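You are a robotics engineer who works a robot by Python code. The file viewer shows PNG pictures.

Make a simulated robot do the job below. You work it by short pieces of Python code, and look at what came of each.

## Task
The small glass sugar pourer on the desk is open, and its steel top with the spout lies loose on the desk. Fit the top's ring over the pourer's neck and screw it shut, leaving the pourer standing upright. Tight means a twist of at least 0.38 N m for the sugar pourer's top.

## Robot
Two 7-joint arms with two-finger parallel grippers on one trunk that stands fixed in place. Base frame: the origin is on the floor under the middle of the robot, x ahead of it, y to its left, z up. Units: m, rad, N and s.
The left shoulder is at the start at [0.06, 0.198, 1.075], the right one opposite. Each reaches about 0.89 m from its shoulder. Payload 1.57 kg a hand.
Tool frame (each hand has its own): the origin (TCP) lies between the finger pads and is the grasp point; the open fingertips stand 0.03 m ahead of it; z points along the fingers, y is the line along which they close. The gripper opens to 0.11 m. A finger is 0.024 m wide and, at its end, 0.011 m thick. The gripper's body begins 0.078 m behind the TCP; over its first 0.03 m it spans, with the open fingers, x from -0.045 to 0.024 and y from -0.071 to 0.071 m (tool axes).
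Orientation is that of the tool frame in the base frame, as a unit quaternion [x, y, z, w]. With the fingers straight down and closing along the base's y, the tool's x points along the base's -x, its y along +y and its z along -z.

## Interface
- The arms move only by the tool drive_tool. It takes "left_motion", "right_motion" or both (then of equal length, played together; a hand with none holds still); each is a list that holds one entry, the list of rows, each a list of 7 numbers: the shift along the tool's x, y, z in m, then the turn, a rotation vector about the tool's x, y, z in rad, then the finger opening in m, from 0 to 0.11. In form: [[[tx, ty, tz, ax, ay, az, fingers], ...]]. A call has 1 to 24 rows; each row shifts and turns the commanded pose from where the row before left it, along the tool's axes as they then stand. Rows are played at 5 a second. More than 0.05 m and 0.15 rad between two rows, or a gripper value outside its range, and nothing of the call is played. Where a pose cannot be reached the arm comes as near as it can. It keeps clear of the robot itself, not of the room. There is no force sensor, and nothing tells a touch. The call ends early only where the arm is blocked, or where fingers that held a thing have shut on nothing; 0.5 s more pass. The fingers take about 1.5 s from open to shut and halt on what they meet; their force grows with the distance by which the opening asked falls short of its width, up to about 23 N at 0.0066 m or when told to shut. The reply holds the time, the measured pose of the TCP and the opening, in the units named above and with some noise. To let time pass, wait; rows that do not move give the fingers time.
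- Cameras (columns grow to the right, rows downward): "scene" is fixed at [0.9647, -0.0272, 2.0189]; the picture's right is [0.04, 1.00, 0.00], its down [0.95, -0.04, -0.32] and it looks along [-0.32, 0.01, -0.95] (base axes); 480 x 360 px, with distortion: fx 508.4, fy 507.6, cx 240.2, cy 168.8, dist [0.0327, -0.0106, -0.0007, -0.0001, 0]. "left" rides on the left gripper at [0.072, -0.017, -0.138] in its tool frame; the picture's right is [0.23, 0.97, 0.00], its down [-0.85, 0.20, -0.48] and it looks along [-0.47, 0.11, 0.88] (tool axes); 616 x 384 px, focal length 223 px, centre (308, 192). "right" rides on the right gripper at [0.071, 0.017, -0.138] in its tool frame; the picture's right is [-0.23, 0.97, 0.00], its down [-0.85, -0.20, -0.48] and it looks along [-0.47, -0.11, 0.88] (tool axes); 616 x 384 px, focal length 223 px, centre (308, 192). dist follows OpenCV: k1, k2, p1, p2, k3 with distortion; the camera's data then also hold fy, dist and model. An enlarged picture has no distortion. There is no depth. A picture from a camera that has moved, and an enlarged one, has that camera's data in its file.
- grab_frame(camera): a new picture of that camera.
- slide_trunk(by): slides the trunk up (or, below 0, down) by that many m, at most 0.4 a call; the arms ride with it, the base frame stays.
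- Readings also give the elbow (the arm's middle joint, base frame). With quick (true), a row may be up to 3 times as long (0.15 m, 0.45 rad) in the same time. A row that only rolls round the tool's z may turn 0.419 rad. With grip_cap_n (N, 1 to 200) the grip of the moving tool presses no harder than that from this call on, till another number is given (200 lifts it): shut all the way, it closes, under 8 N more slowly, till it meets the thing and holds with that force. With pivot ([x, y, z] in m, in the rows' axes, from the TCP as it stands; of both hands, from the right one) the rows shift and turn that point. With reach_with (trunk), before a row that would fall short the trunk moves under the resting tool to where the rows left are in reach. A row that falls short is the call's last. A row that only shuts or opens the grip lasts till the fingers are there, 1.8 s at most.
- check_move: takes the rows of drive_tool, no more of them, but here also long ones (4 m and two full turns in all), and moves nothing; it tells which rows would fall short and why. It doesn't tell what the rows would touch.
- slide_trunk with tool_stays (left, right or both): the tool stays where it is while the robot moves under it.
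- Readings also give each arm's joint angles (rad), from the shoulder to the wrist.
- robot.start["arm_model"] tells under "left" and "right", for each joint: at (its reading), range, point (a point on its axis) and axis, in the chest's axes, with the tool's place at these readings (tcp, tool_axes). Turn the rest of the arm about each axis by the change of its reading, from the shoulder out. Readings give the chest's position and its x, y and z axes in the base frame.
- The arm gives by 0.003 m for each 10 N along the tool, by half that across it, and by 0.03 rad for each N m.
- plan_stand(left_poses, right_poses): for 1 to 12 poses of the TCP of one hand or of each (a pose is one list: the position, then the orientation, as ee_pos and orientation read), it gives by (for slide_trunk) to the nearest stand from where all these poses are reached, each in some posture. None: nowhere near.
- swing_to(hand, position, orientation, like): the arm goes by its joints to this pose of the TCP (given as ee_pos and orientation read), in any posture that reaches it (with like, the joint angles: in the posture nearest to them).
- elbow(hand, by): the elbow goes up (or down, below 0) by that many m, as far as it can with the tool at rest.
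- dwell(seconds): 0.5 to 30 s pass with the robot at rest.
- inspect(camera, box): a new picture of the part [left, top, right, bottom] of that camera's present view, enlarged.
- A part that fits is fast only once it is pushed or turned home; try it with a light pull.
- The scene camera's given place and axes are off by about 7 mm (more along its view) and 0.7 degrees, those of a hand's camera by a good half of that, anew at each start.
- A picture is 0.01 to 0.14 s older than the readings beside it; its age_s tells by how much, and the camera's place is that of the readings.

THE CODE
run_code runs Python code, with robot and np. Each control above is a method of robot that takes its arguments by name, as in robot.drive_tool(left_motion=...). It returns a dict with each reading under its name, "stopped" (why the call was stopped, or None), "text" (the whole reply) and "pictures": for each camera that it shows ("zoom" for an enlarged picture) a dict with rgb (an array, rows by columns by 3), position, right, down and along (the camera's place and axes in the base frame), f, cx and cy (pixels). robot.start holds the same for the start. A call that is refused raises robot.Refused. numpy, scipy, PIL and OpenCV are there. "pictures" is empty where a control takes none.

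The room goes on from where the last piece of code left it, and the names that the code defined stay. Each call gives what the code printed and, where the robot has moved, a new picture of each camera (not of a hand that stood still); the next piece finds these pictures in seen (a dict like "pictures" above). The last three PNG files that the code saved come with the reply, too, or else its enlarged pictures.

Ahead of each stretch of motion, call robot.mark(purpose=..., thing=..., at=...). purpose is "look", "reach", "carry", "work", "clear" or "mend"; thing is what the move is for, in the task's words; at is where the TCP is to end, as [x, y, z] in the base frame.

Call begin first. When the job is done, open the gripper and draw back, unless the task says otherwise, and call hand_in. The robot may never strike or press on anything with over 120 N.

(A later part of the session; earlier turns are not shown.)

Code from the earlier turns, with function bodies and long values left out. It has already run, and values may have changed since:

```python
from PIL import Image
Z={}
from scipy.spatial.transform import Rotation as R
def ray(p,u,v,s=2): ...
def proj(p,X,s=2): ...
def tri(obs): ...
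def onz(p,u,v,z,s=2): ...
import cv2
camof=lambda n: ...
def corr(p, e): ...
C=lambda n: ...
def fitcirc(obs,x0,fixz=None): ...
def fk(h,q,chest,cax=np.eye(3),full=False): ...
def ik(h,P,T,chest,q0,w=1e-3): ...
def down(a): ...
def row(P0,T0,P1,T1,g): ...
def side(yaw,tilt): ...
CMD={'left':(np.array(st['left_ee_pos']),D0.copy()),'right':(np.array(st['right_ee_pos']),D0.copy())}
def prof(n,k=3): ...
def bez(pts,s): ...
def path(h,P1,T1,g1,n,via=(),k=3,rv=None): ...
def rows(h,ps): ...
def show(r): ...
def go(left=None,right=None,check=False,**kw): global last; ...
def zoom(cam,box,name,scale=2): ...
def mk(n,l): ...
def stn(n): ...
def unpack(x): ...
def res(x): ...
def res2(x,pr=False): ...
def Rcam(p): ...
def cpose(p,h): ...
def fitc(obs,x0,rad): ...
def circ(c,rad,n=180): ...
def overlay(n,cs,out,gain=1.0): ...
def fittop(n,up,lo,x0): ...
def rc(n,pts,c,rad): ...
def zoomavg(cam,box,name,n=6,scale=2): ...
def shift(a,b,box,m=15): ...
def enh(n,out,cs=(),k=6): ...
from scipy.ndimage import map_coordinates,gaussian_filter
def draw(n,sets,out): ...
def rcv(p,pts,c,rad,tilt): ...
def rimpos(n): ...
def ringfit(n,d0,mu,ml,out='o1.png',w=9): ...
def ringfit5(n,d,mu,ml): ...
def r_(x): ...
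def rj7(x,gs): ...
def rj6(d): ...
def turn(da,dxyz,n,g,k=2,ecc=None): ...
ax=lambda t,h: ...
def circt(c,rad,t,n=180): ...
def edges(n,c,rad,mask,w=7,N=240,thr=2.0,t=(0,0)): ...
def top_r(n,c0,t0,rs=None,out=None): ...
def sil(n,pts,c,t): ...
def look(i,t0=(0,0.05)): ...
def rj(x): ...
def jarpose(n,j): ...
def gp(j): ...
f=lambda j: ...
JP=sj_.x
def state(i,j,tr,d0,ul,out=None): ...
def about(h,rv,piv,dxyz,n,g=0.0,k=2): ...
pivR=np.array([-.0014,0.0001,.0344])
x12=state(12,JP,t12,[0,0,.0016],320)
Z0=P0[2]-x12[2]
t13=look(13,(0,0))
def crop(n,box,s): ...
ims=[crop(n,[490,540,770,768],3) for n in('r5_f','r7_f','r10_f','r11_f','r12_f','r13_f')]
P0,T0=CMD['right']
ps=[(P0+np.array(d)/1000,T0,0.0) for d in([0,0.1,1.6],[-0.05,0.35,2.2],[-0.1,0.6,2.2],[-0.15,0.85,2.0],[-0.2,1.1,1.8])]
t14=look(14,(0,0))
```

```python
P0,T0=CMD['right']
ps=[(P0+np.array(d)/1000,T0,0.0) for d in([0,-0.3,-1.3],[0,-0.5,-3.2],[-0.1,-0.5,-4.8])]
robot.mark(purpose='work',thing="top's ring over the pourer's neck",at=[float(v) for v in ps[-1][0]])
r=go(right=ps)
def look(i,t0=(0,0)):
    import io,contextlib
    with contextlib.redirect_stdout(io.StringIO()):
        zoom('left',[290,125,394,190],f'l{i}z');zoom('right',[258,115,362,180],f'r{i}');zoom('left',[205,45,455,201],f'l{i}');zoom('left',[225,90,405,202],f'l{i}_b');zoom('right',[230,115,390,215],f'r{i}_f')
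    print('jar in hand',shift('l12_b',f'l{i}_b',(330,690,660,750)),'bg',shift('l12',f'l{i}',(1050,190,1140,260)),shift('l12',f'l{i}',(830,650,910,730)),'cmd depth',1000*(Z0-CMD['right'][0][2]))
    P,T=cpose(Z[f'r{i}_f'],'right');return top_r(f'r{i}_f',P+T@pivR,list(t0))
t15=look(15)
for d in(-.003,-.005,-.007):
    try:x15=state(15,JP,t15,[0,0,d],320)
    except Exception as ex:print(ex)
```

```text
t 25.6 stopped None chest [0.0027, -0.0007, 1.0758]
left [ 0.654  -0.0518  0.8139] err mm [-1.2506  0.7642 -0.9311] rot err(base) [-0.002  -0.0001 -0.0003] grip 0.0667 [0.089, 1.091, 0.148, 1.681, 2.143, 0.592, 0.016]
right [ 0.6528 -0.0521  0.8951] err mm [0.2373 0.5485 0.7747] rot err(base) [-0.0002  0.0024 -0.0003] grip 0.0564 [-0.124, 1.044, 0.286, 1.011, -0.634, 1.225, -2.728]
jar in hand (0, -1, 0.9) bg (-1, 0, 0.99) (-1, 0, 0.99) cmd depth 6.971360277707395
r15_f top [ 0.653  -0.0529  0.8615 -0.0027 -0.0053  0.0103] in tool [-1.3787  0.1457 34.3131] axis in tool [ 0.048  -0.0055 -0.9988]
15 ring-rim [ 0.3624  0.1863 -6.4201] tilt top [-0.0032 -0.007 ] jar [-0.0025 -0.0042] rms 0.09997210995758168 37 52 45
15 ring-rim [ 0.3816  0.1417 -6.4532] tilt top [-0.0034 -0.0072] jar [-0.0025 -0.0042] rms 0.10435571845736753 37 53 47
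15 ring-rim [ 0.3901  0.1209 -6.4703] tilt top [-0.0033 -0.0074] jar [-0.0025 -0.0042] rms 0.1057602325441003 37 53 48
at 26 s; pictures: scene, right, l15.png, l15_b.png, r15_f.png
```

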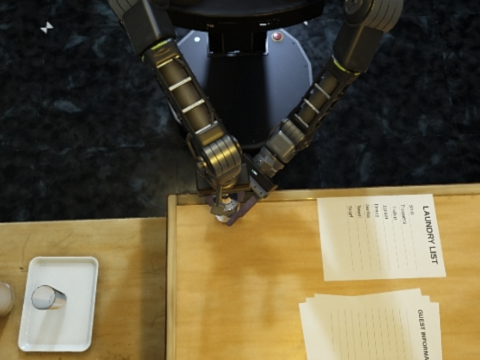

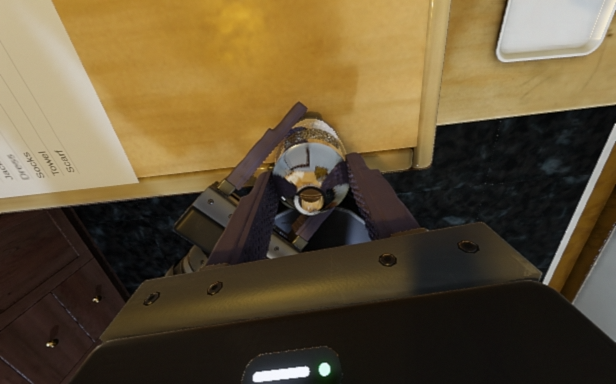

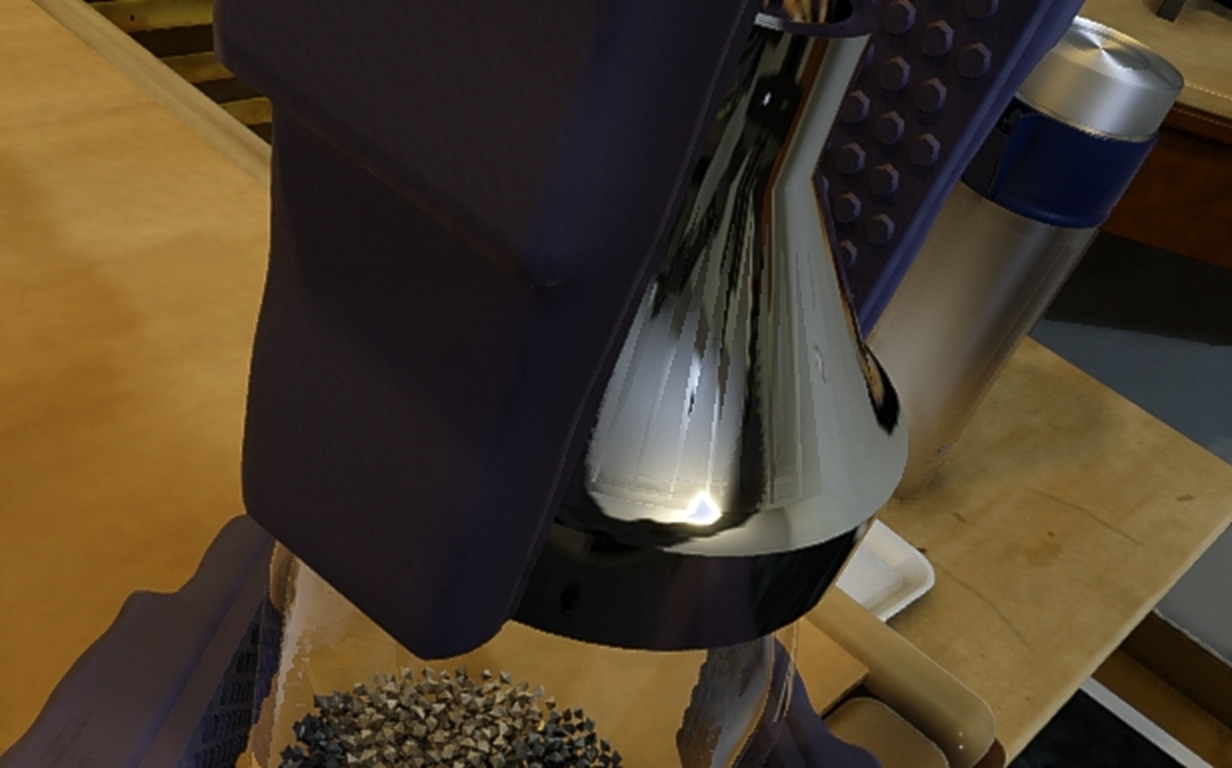

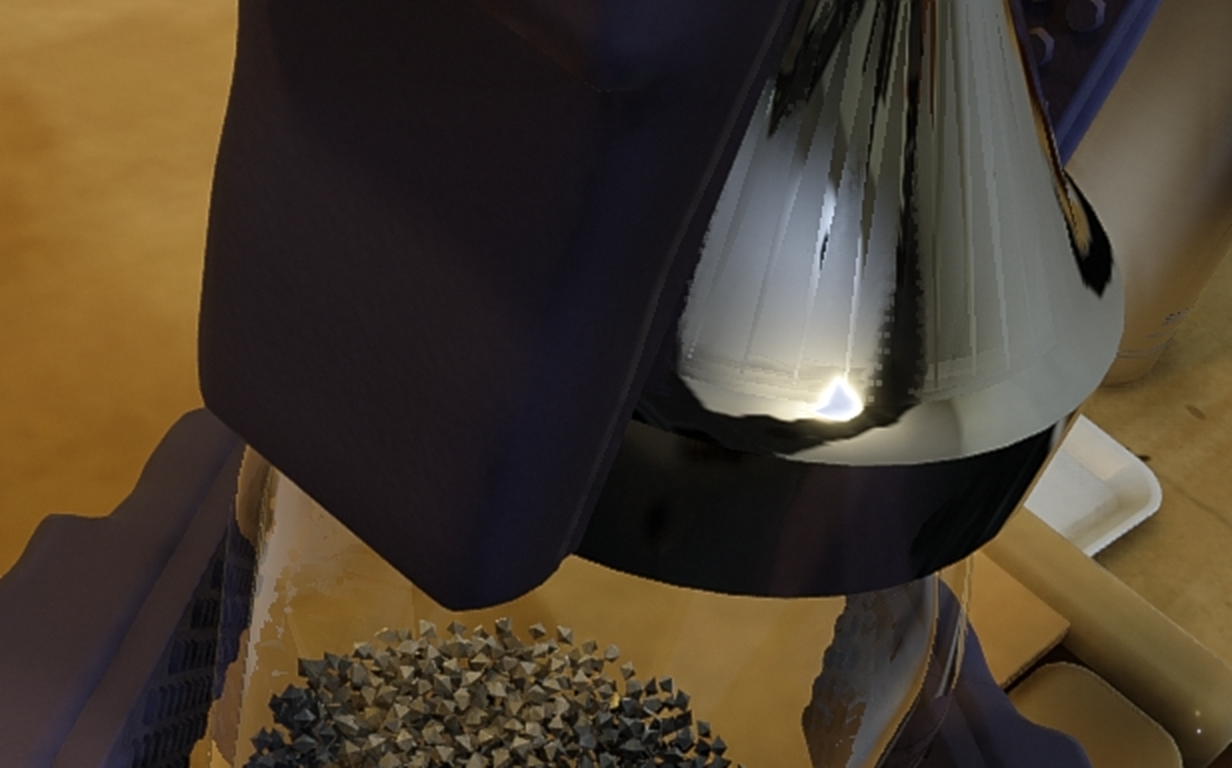

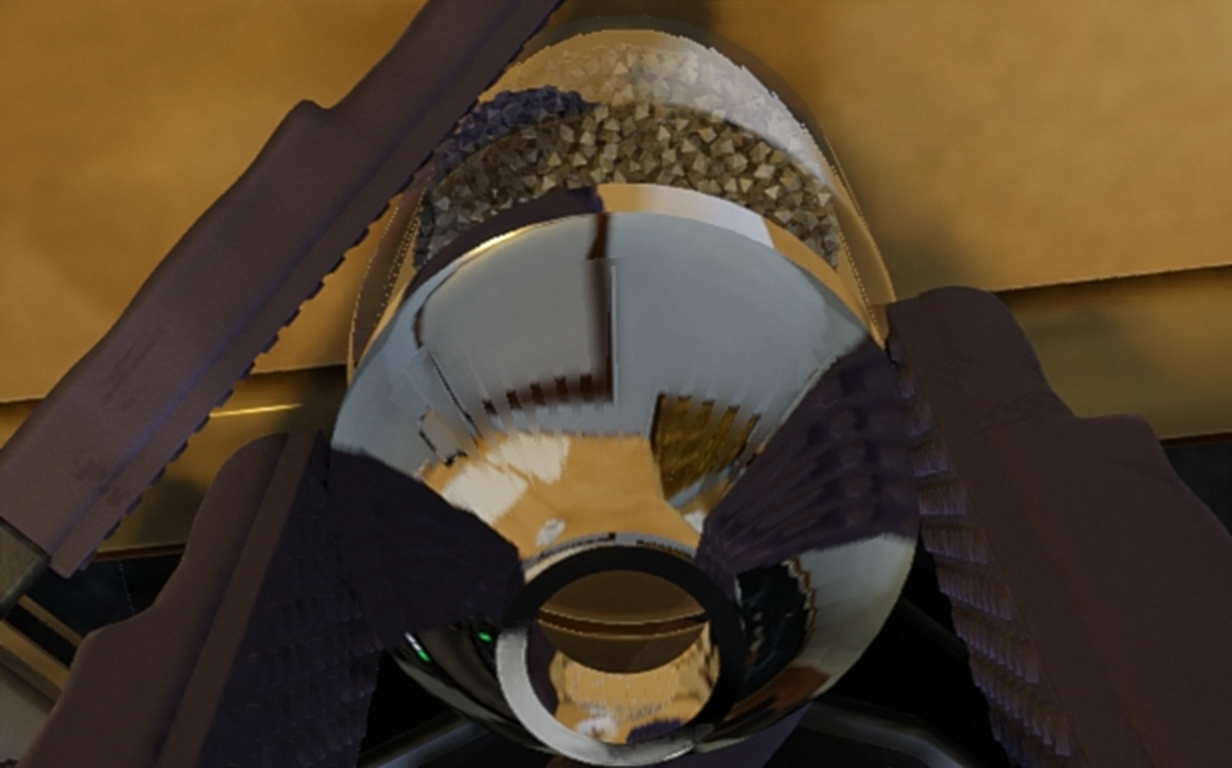

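```python
P0,T0=CMD['right'];A=P0+T0@np.array([-.00138,.00015,.0343])-np.r_[x15[:2],0]
a0=-3.25-0.12
Tn=R.from_rotvec([-0.002,-0.004,0]).as_matrix()@down(a0);Pn=A-Tn@[0,0,.0343]
robot.mark(purpose='mend',thing='steel top, gripped square',at=[float(v) for v in Pn])
ps=[(P0,T0,0.066)]+path('right',Pn,Tn,0.066,3,k=1)
r=go(right=ps)
pivR=np.array([0,0,.0355])
t16=look(16)
for d in(-.0065,-.008,-.010):
    try:x16=state(16,JP,t16,[0,0,d],420)
    except Exception as ex:print(ex)
```

```text
t 27.2 stopped None chest [0.0028, -0.0005, 1.0758]
left [ 0.6541 -0.0517  0.8134] err mm [-1.1506  0.8642 -1.4311] rot err(base) [0.     0.0002 0.0014] grip 0.0667 [0.089, 1.093, 0.148, 1.679, 2.145, 0.593, 0.014]
right [ 0.6517 -0.0517  0.8951] err mm [-0.8331  0.9903  0.7996] rot err(base) [ 0.      0.0038 -0.002 ] grip 0.0663 [-0.129, 1.101, 0.307, 0.904, -0.634, 1.321, -2.871]
jar in hand (0, 0, 0.76) bg (1, -1, 0.99) (1, 0, 0.93) cmd depth 6.996171681762031
r16_f top [ 0.6526 -0.0521  0.8602  0.0002 -0.0079  0.0102] in tool [ 0.4708  1.1331 35.4544] axis in tool [-0.0064 -0.0005 -1.    ]
16 ring-rim [ 0.0143 -0.0622 -7.5536] tilt top [-0.0004 -0.009 ] jar [-0.0023 -0.0048] rms 0.1267091215255055 37 48 55
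16 ring-rim [ 0.0129 -0.064  -7.556 ] tilt top [-0.0004 -0.0089] jar [-0.0023 -0.0048] rms 0.12619037984208195 37 48 54
16 ring-rim [ 0.0348 -0.0682 -7.574 ] tilt top [-0.0005 -0.0091] jar [-0.0023 -0.0048] rms 0.1314240381349863 36 49 59
at 27 s; pictures: scene, right, l16.png, l16_b.png, r16_f.png
```

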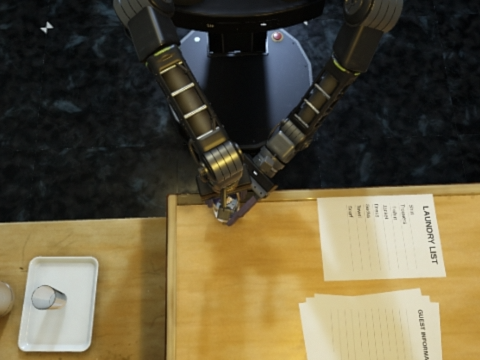

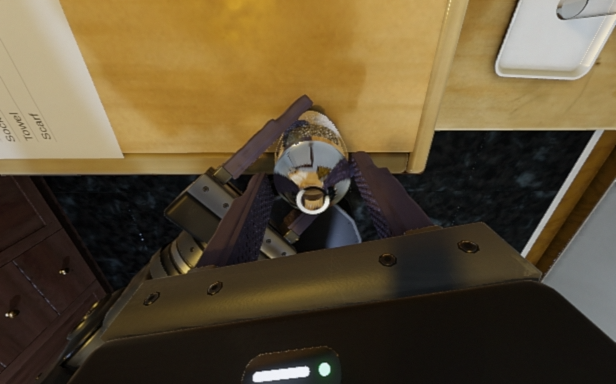

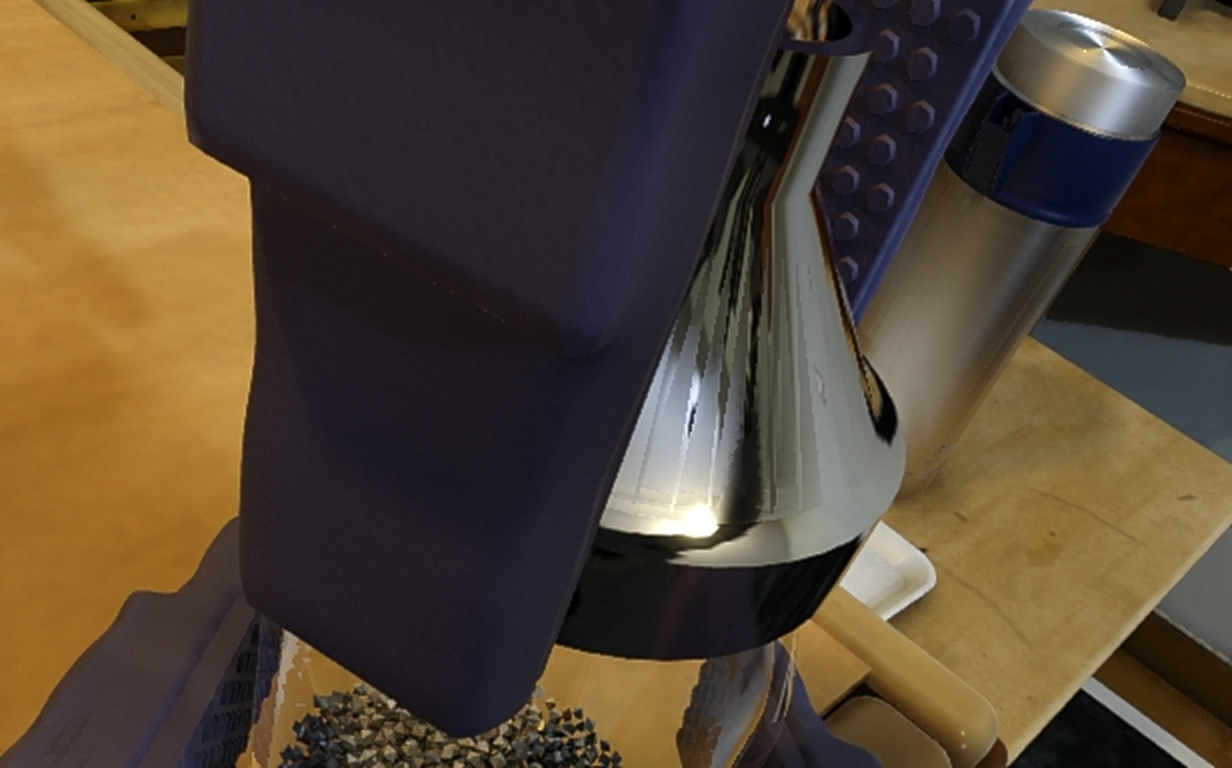

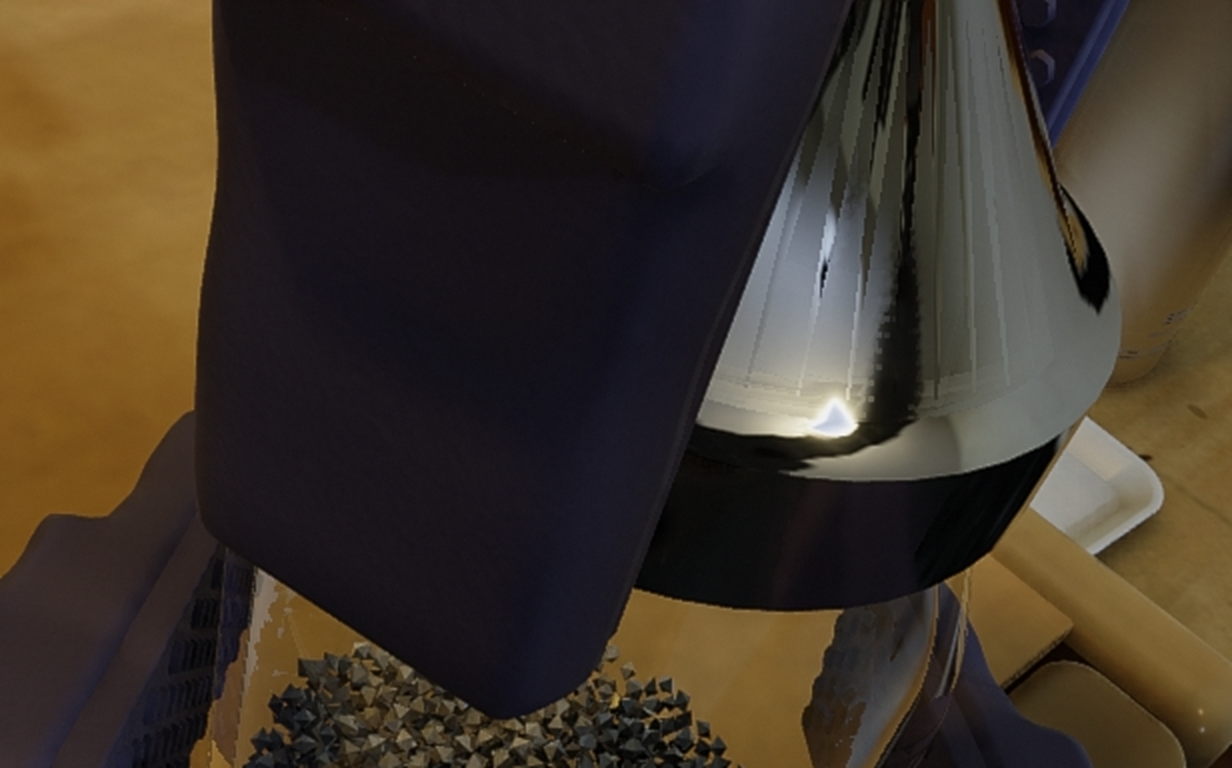

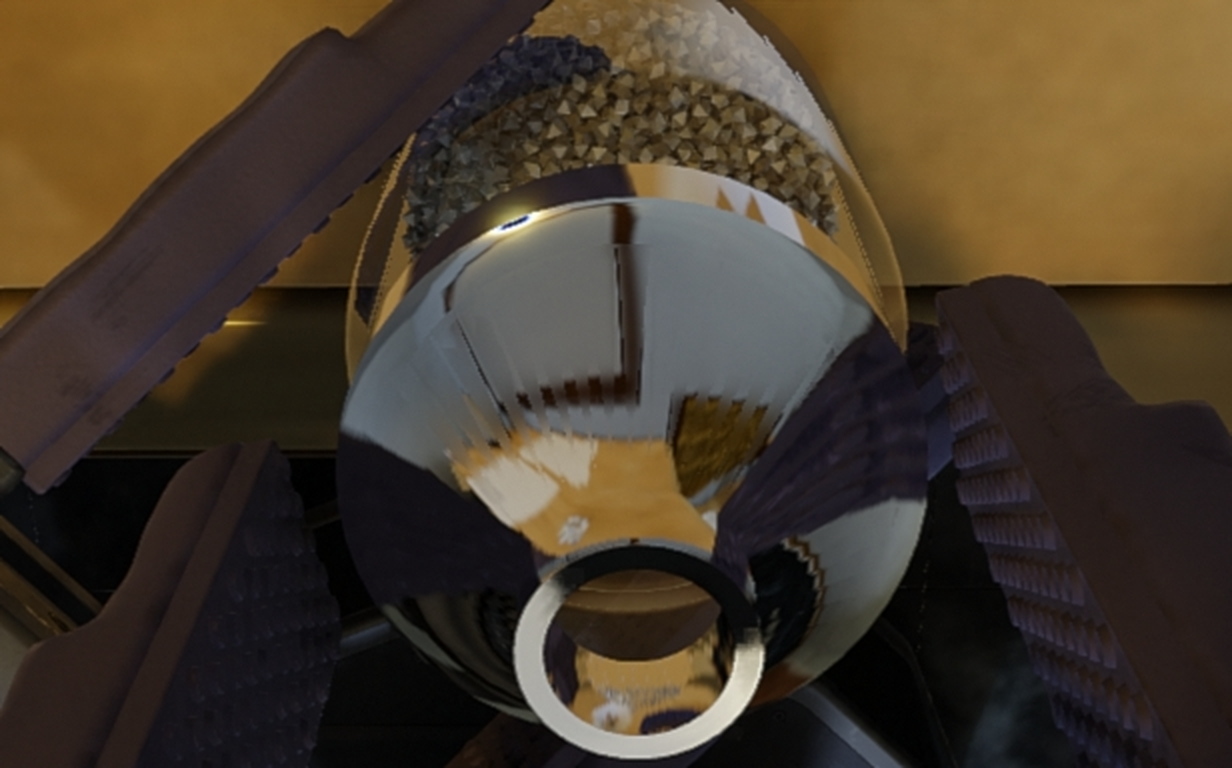

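```python
P0,T0=CMD['right'];Pn=P0+T0@[0.0004,0.0009,0.0032]
robot.mark(purpose='work',thing="screw the top onto the pourer",at=[float(v) for v in Pn-[0,0,0.002]])
r=go(right=[((P0+Pn)/2,T0,0.066),(Pn,T0,0.066),(Pn,T0,0.0)],grip_cap_n=12)
pivR=np.array([0,0,.0323]);Z0=Pn[2]+0.00755
t17=look(17)
ECC=np.zeros(3);ANG=0
r=go(right=turn(1.5,[0,0,-0.002],12,0.0));ANG+=1.5
t18=look(18)
```

```text
t 28.9 stopped None chest [0.0027, -0.0006, 1.0758]
left [ 0.654  -0.0519  0.8134] err mm [-1.2506  0.6642 -1.4311] rot err(base) [0.     0.0002 0.0014] grip 0.0667 [0.089, 1.093, 0.148, 1.679, 2.145, 0.593, 0.014]
right [ 0.6543 -0.0529  0.8915] err mm [1.1608 0.5827 0.3956] rot err(base) [ 0.      0.0038 -0.004 ] grip 0.0575 [-0.126, 1.108, 0.305, 0.901, -0.635, 1.314, -2.871]
jar in hand (0, -1, 0.89) bg (0, 0, 0.99) (0, 0, 0.93) cmd depth 7.549999999999946
r17_f top [ 0.6531 -0.0529  0.8596  0.0007 -0.0066  0.0102] in tool [-0.7848  0.1202 31.5648] axis in tool [-0.0041 -0.0007 -1.    ]
t 31.5 stopped None chest [0.0026, -0.0006, 1.0758]
left [ 0.6537 -0.0522  0.8137] err mm [-1.5506  0.3642 -1.1311] rot err(base) [ 0.0023 -0.0002 -0.0028] grip 0.0667 [0.089, 1.091, 0.148, 1.679, 2.143, 0.592, 0.014]
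right [ 0.654  -0.0532  0.8911] err mm [0.8608 0.2827 1.9956] rot err(base) [0.0024 0.0012 0.0018] grip 0.0575 [-0.225, 1.089, 0.077, 0.904, -0.424, 1.267, -1.457]
jar in hand (0, -1, 0.71) bg (-7, -5, 0.37) (-15, 10, 0.16) cmd depth 9.549999999999947
r18_f top [ 0.6541 -0.0527  0.8599 -0.0006 -0.0077  0.0102] in tool [-0.8074 -0.0308 31.7283] axis in tool [-0.0041  0.0031 -1.    ]
at 32 s; pictures: scene, right, l18.png, l18_b.png, r18_f.png
```

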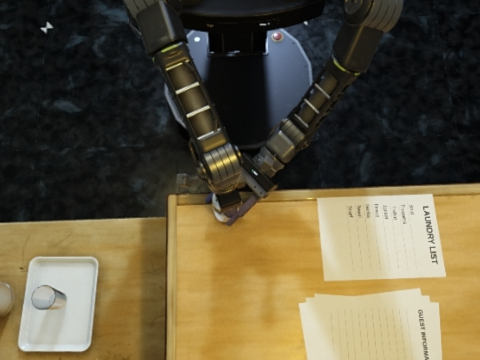

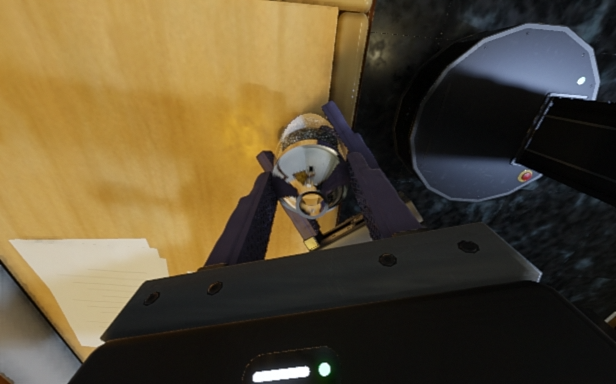

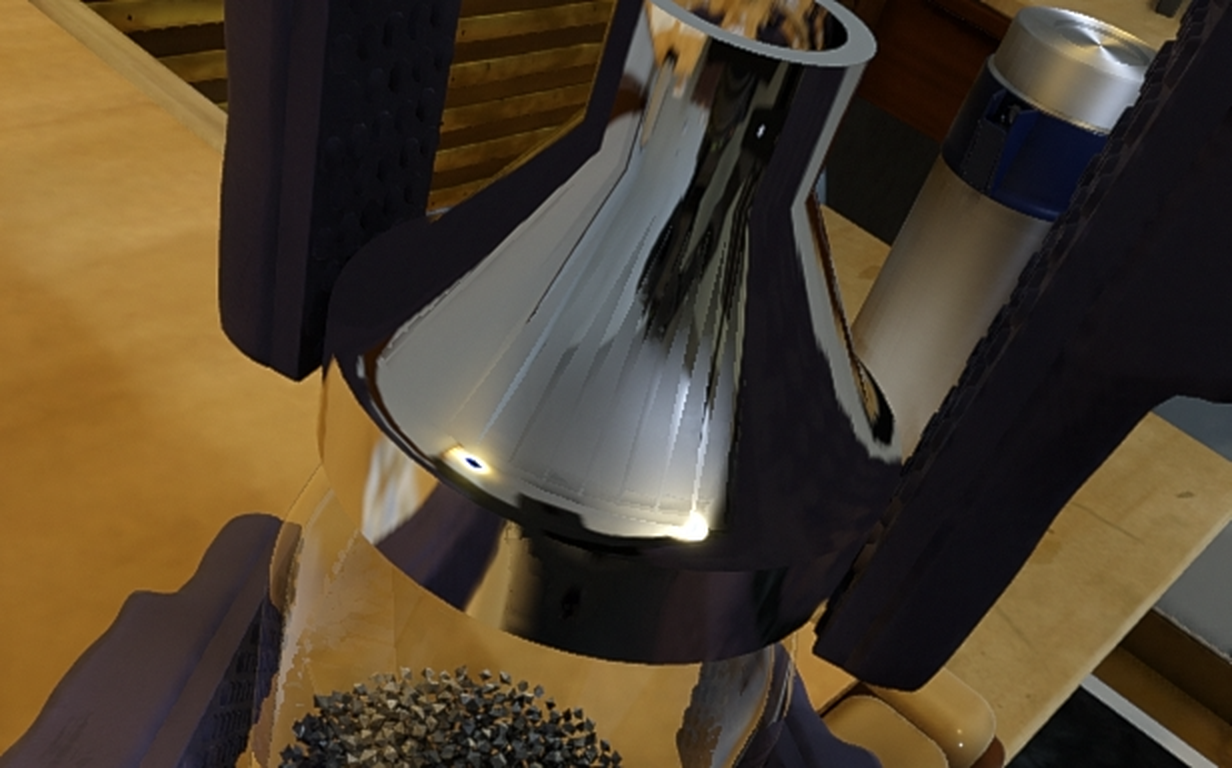

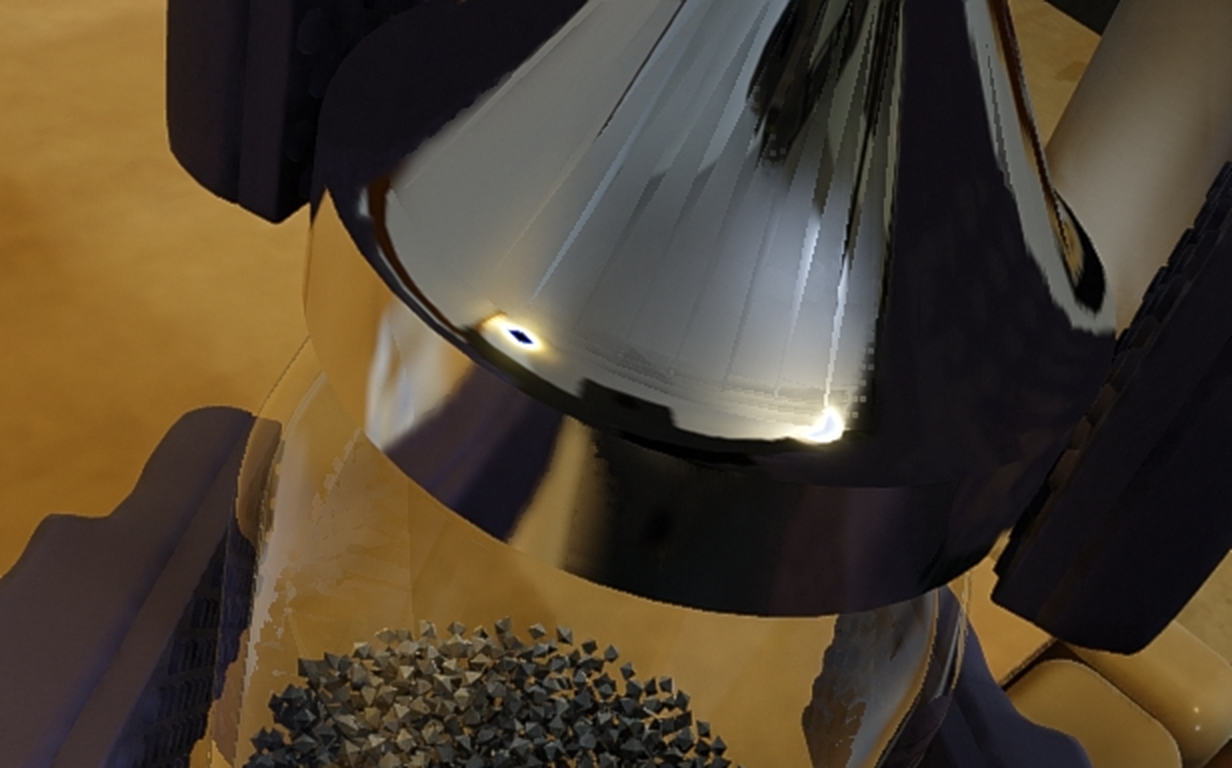

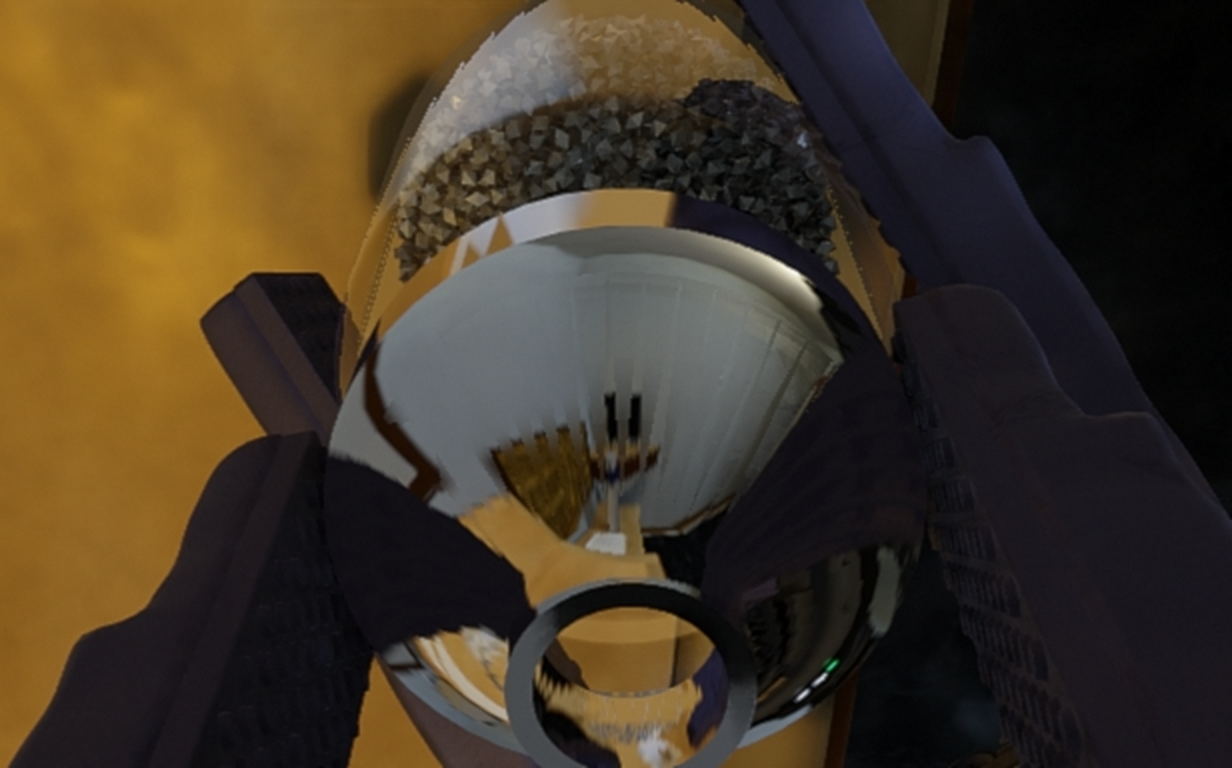

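```python
def depth(i,j=None):
    n=f'l{i}_b';cj,tj=jarpose(n,JP if j is None else j);p=C(n);im=gaussian_filter(Z[n]['rgb'].astype(float),(0.6,0.6,0));ds=np.arange(.005,.015,.00005);sc=[]
    a=np.radians(np.linspace(65,175,120))
    for d in ds:
        v=0
        for sg in(1,-1):
            X=cj-ax(tj,d+sg*.0002)+R.from_rotvec([*tj,0]).apply(.0291*np.stack([np.cos(a),np.sin(a),0*a],1));q=proj(p,X)/2-.5
            v=v+sg*map_coordinates(im[...,0],[q[:,1],q[:,0]],order=1)
        sc.append(np.clip(v,0,None).mean())
    k=np.argmax(sc);return round(ds[k]*1000,2),round(sc[k],1)
def sub(a,b,box,m=15):
    g=lambda n:cv2.resize(cv2.cvtColor(Z[n]['rgb'],cv2.COLOR_RGB2GRAY),None,fx=2,fy=2,interpolation=cv2.INTER_CUBIC)
    l,t,r_,b_=box;rs=cv2.matchTemplate(g(b)[t-m:b_+m,l-m:r_+m],g(a)[t:b_,l:r_],cv2.TM_CCOEFF_NORMED);_,mx,_,(x,y)=cv2.minMaxLoc(rs)
    if not(0<x<2*m and 0<y<2*m) or mx<.8:return None
    pk=lambda a,b,c:.5*(a-c)/(a-2*b+c)
    return (round(float(x-m+pk(*rs[y,x-1:x+2])),1),round(float(y-m+pk(*rs[y-1:y+2,x])),1))
def bg(i,ref=16):return [sub(f'l{ref}',f'l{i}',b) for b in((60,16,170,110),(1000,20,1100,120),(935,700,1010,750))]
for i in(15,16,17,18):print(i,depth(i),bg(i))
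```

```text
15 (np.float64(6.35), np.float64(32.2)) [(-0.9, 0.8), (0.5, 2.1), (-2.2, 1.2)]
16 (np.float64(7.6), np.float64(27.9)) [(0.0, -0.0), (-0.0, 0.0), (-0.0, -0.0)]
17 (np.float64(7.5), np.float64(32.3)) [(-0.1, 1.1), (0.8, 1.8), (-0.7, 0.1)]
18 (np.float64(8.2), np.float64(49.8)) [(-3.8, 0.8), (-1.9, -2.1), (-3.1, -1.4)]
at 32 s; pictures: none, as the robot has not moved
```

```python
ECC=np.array([-0.0004,0,0])
ps=turn(2.6,[0,0,-0.0008],11,0.0)
print(robot.check_move(right_motion=[rows('right',ps)])['text'])
robot.mark(purpose='work',thing="screw the top onto the pourer",at=[float(v) for v in ps[-1][0]])
try:r=go(right=ps)
except robot.Refused as ex:
    print('refused',ex);r=go(right=turn(2.6,[0,0,-0.0008],19,0.0))
ANG+=2.6;pivR=np.array([-.0008,0,.0317])
t19=look(19);print(depth(19),bg(19))
```

```text
every row is in reach
t 34.1 stopped None chest [0.0026, -0.0005, 1.0758]
left [ 0.6531 -0.0513  0.8125] err mm [-2.1506  1.2642 -2.3311] rot err(base) [-0.0012 -0.0023  0.0012] grip 0.0667 [0.091, 1.093, 0.148, 1.681, 2.142, 0.597, 0.014]
right [ 0.6527 -0.0508  0.8887] err mm [-0.0233  2.0338  0.3985] rot err(base) [-0.0027 -0.0028  0.0017] grip 0.0575 [-0.428, 1.112, -0.365, 0.92, -0.019, 1.216, 0.984]
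jar in hand (0, -1, 0.85) bg (15, 15, 0.17) (0, -3, 0.96) cmd depth 10.35296183705714
r19_f top [ 0.6539 -0.0525  0.8581 -0.0033 -0.0105  0.0102] in tool [-0.8292  0.1    31.6018] axis in tool [ 0.0023 -0.0008 -1.    ]
(np.float64(10.2), np.float64(48.1)) [None, None, (-1.5, -2.8)]
at 34 s; pictures: scene, right, l19.png, l19_b.png, r19_f.png
```

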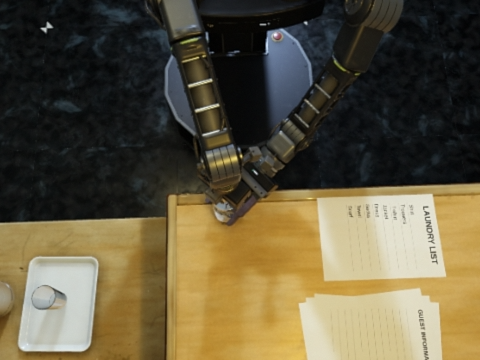

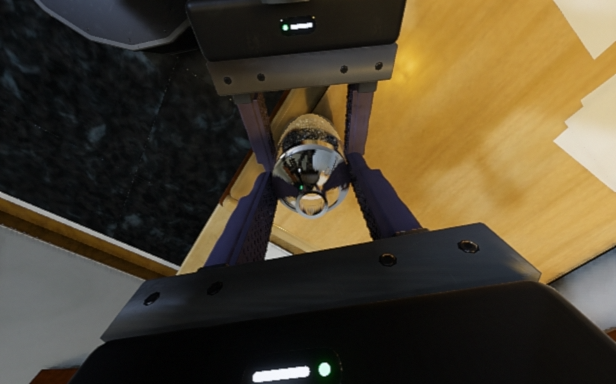

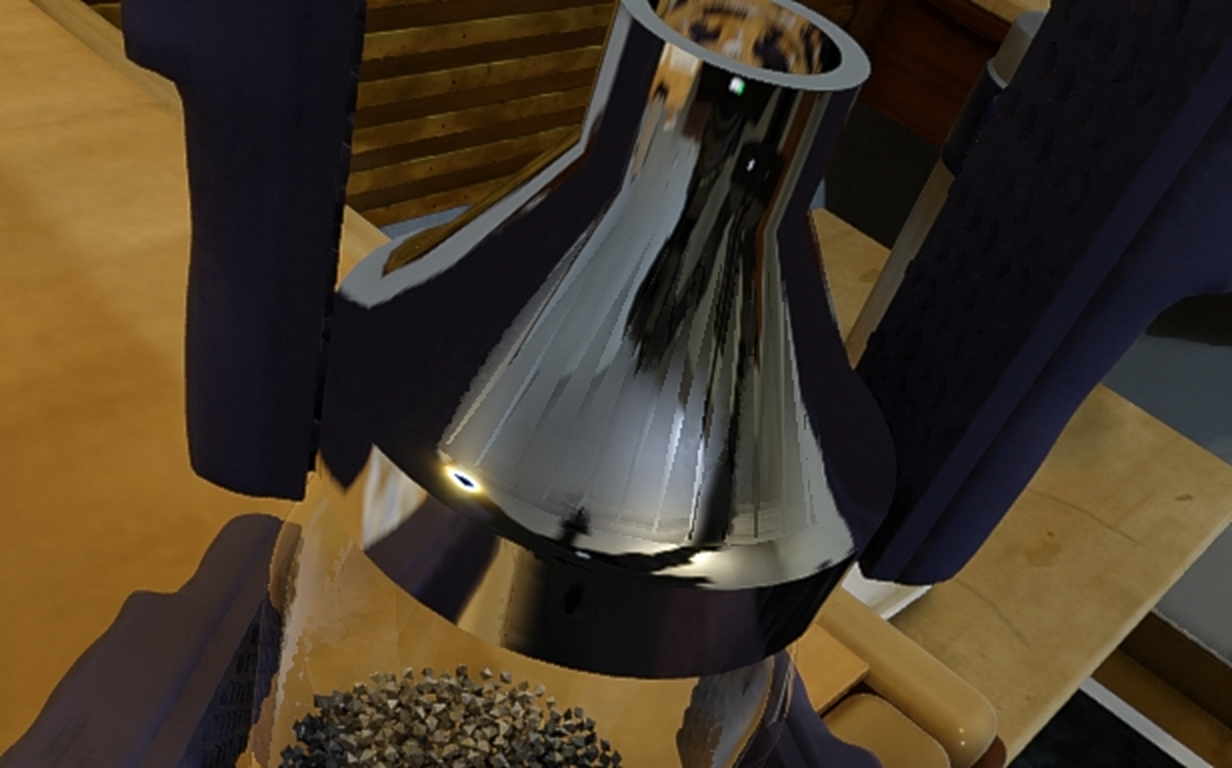

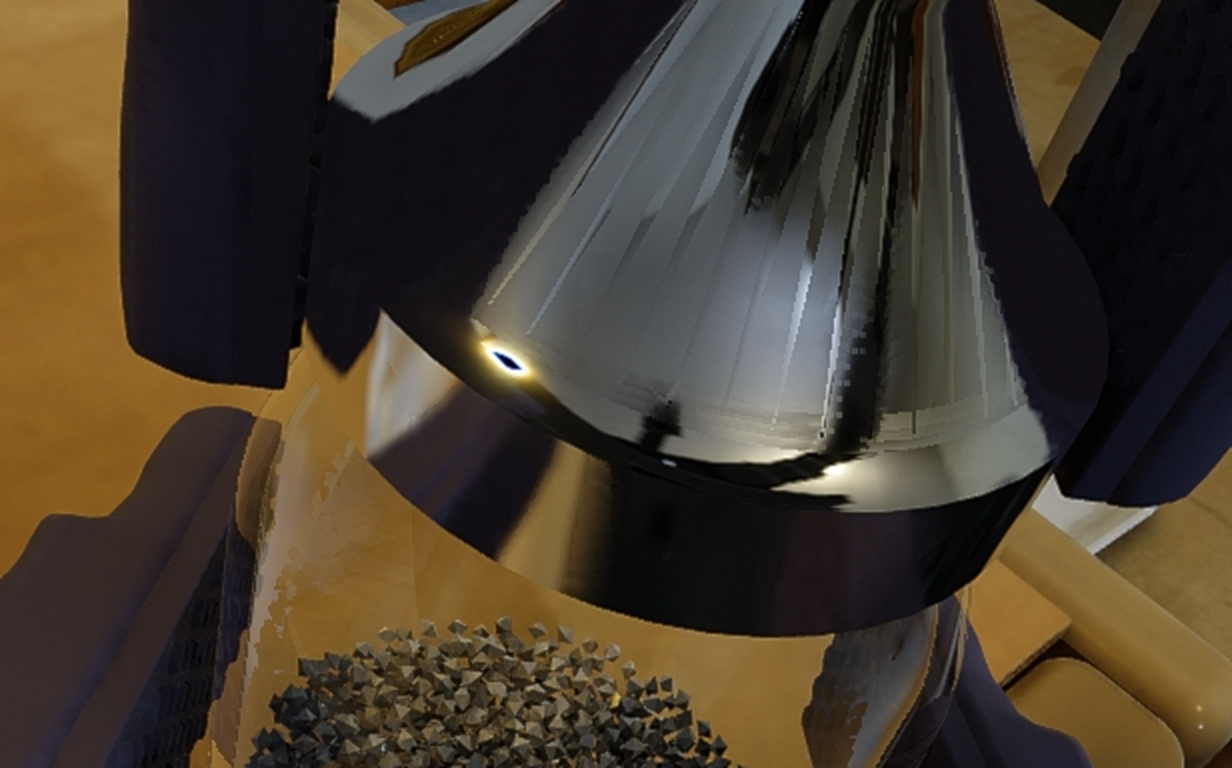

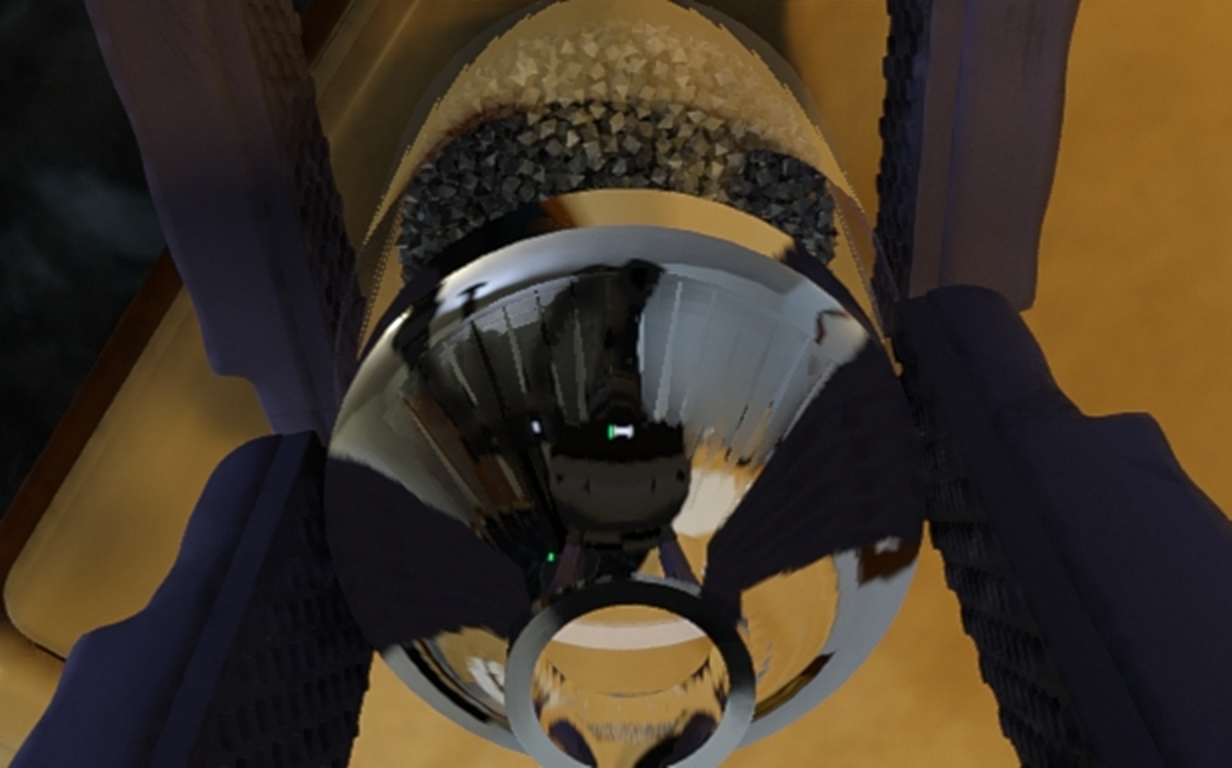

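```python
ps=turn(1.1,[0,0,-0.0009],6,0.0)
robot.mark(purpose='work',thing="screw the top onto the pourer",at=[float(v) for v in ps[-1][0]])
r=go(right=ps);ANG+=1.1
print([l for l in r['text'].split('\n') if 'allow' in l])
t20=look(20);print(depth(20),bg(20))
```

```text
t 35.8 stopped None chest [0.0026, -0.0004, 1.0758]
left [ 0.6544 -0.0534  0.8155] err mm [-0.8506 -0.8358  0.6689] rot err(base) [-0.0035  0.0006 -0.0013] grip 0.0667 [0.091, 1.094, 0.15, 1.677, 2.138, 0.593, 0.019]
right [ 0.6531 -0.0513  0.8887] err mm [-0.0239  1.4139  1.2972] rot err(base) [ 0.0013 -0.0016  0.0026] grip 0.056 [-0.503, 1.148, -0.548, 0.915, 0.164, 1.225, 1.998]
["right joints allow a turn about the tool's z of: [1.222, -5.411]"]
jar in hand (1, -3, 0.76) bg (15, 15, 0.32) (-10, -3, -0.09) cmd depth 11.251599244907705
r20_f top [ 0.6528 -0.0529  0.8595 -0.0172 -0.0154  0.0102] in tool [-1.4411  0.1391 30.6658] axis in tool [ 0.0133 -0.0141 -0.9998]
(np.float64(11.35), np.float64(37.9)) [(-4.7, 1.8), None, (-5.0, 2.1)]
at 36 s; pictures: scene, right, l20.png, l20_b.png, r20_f.png
```

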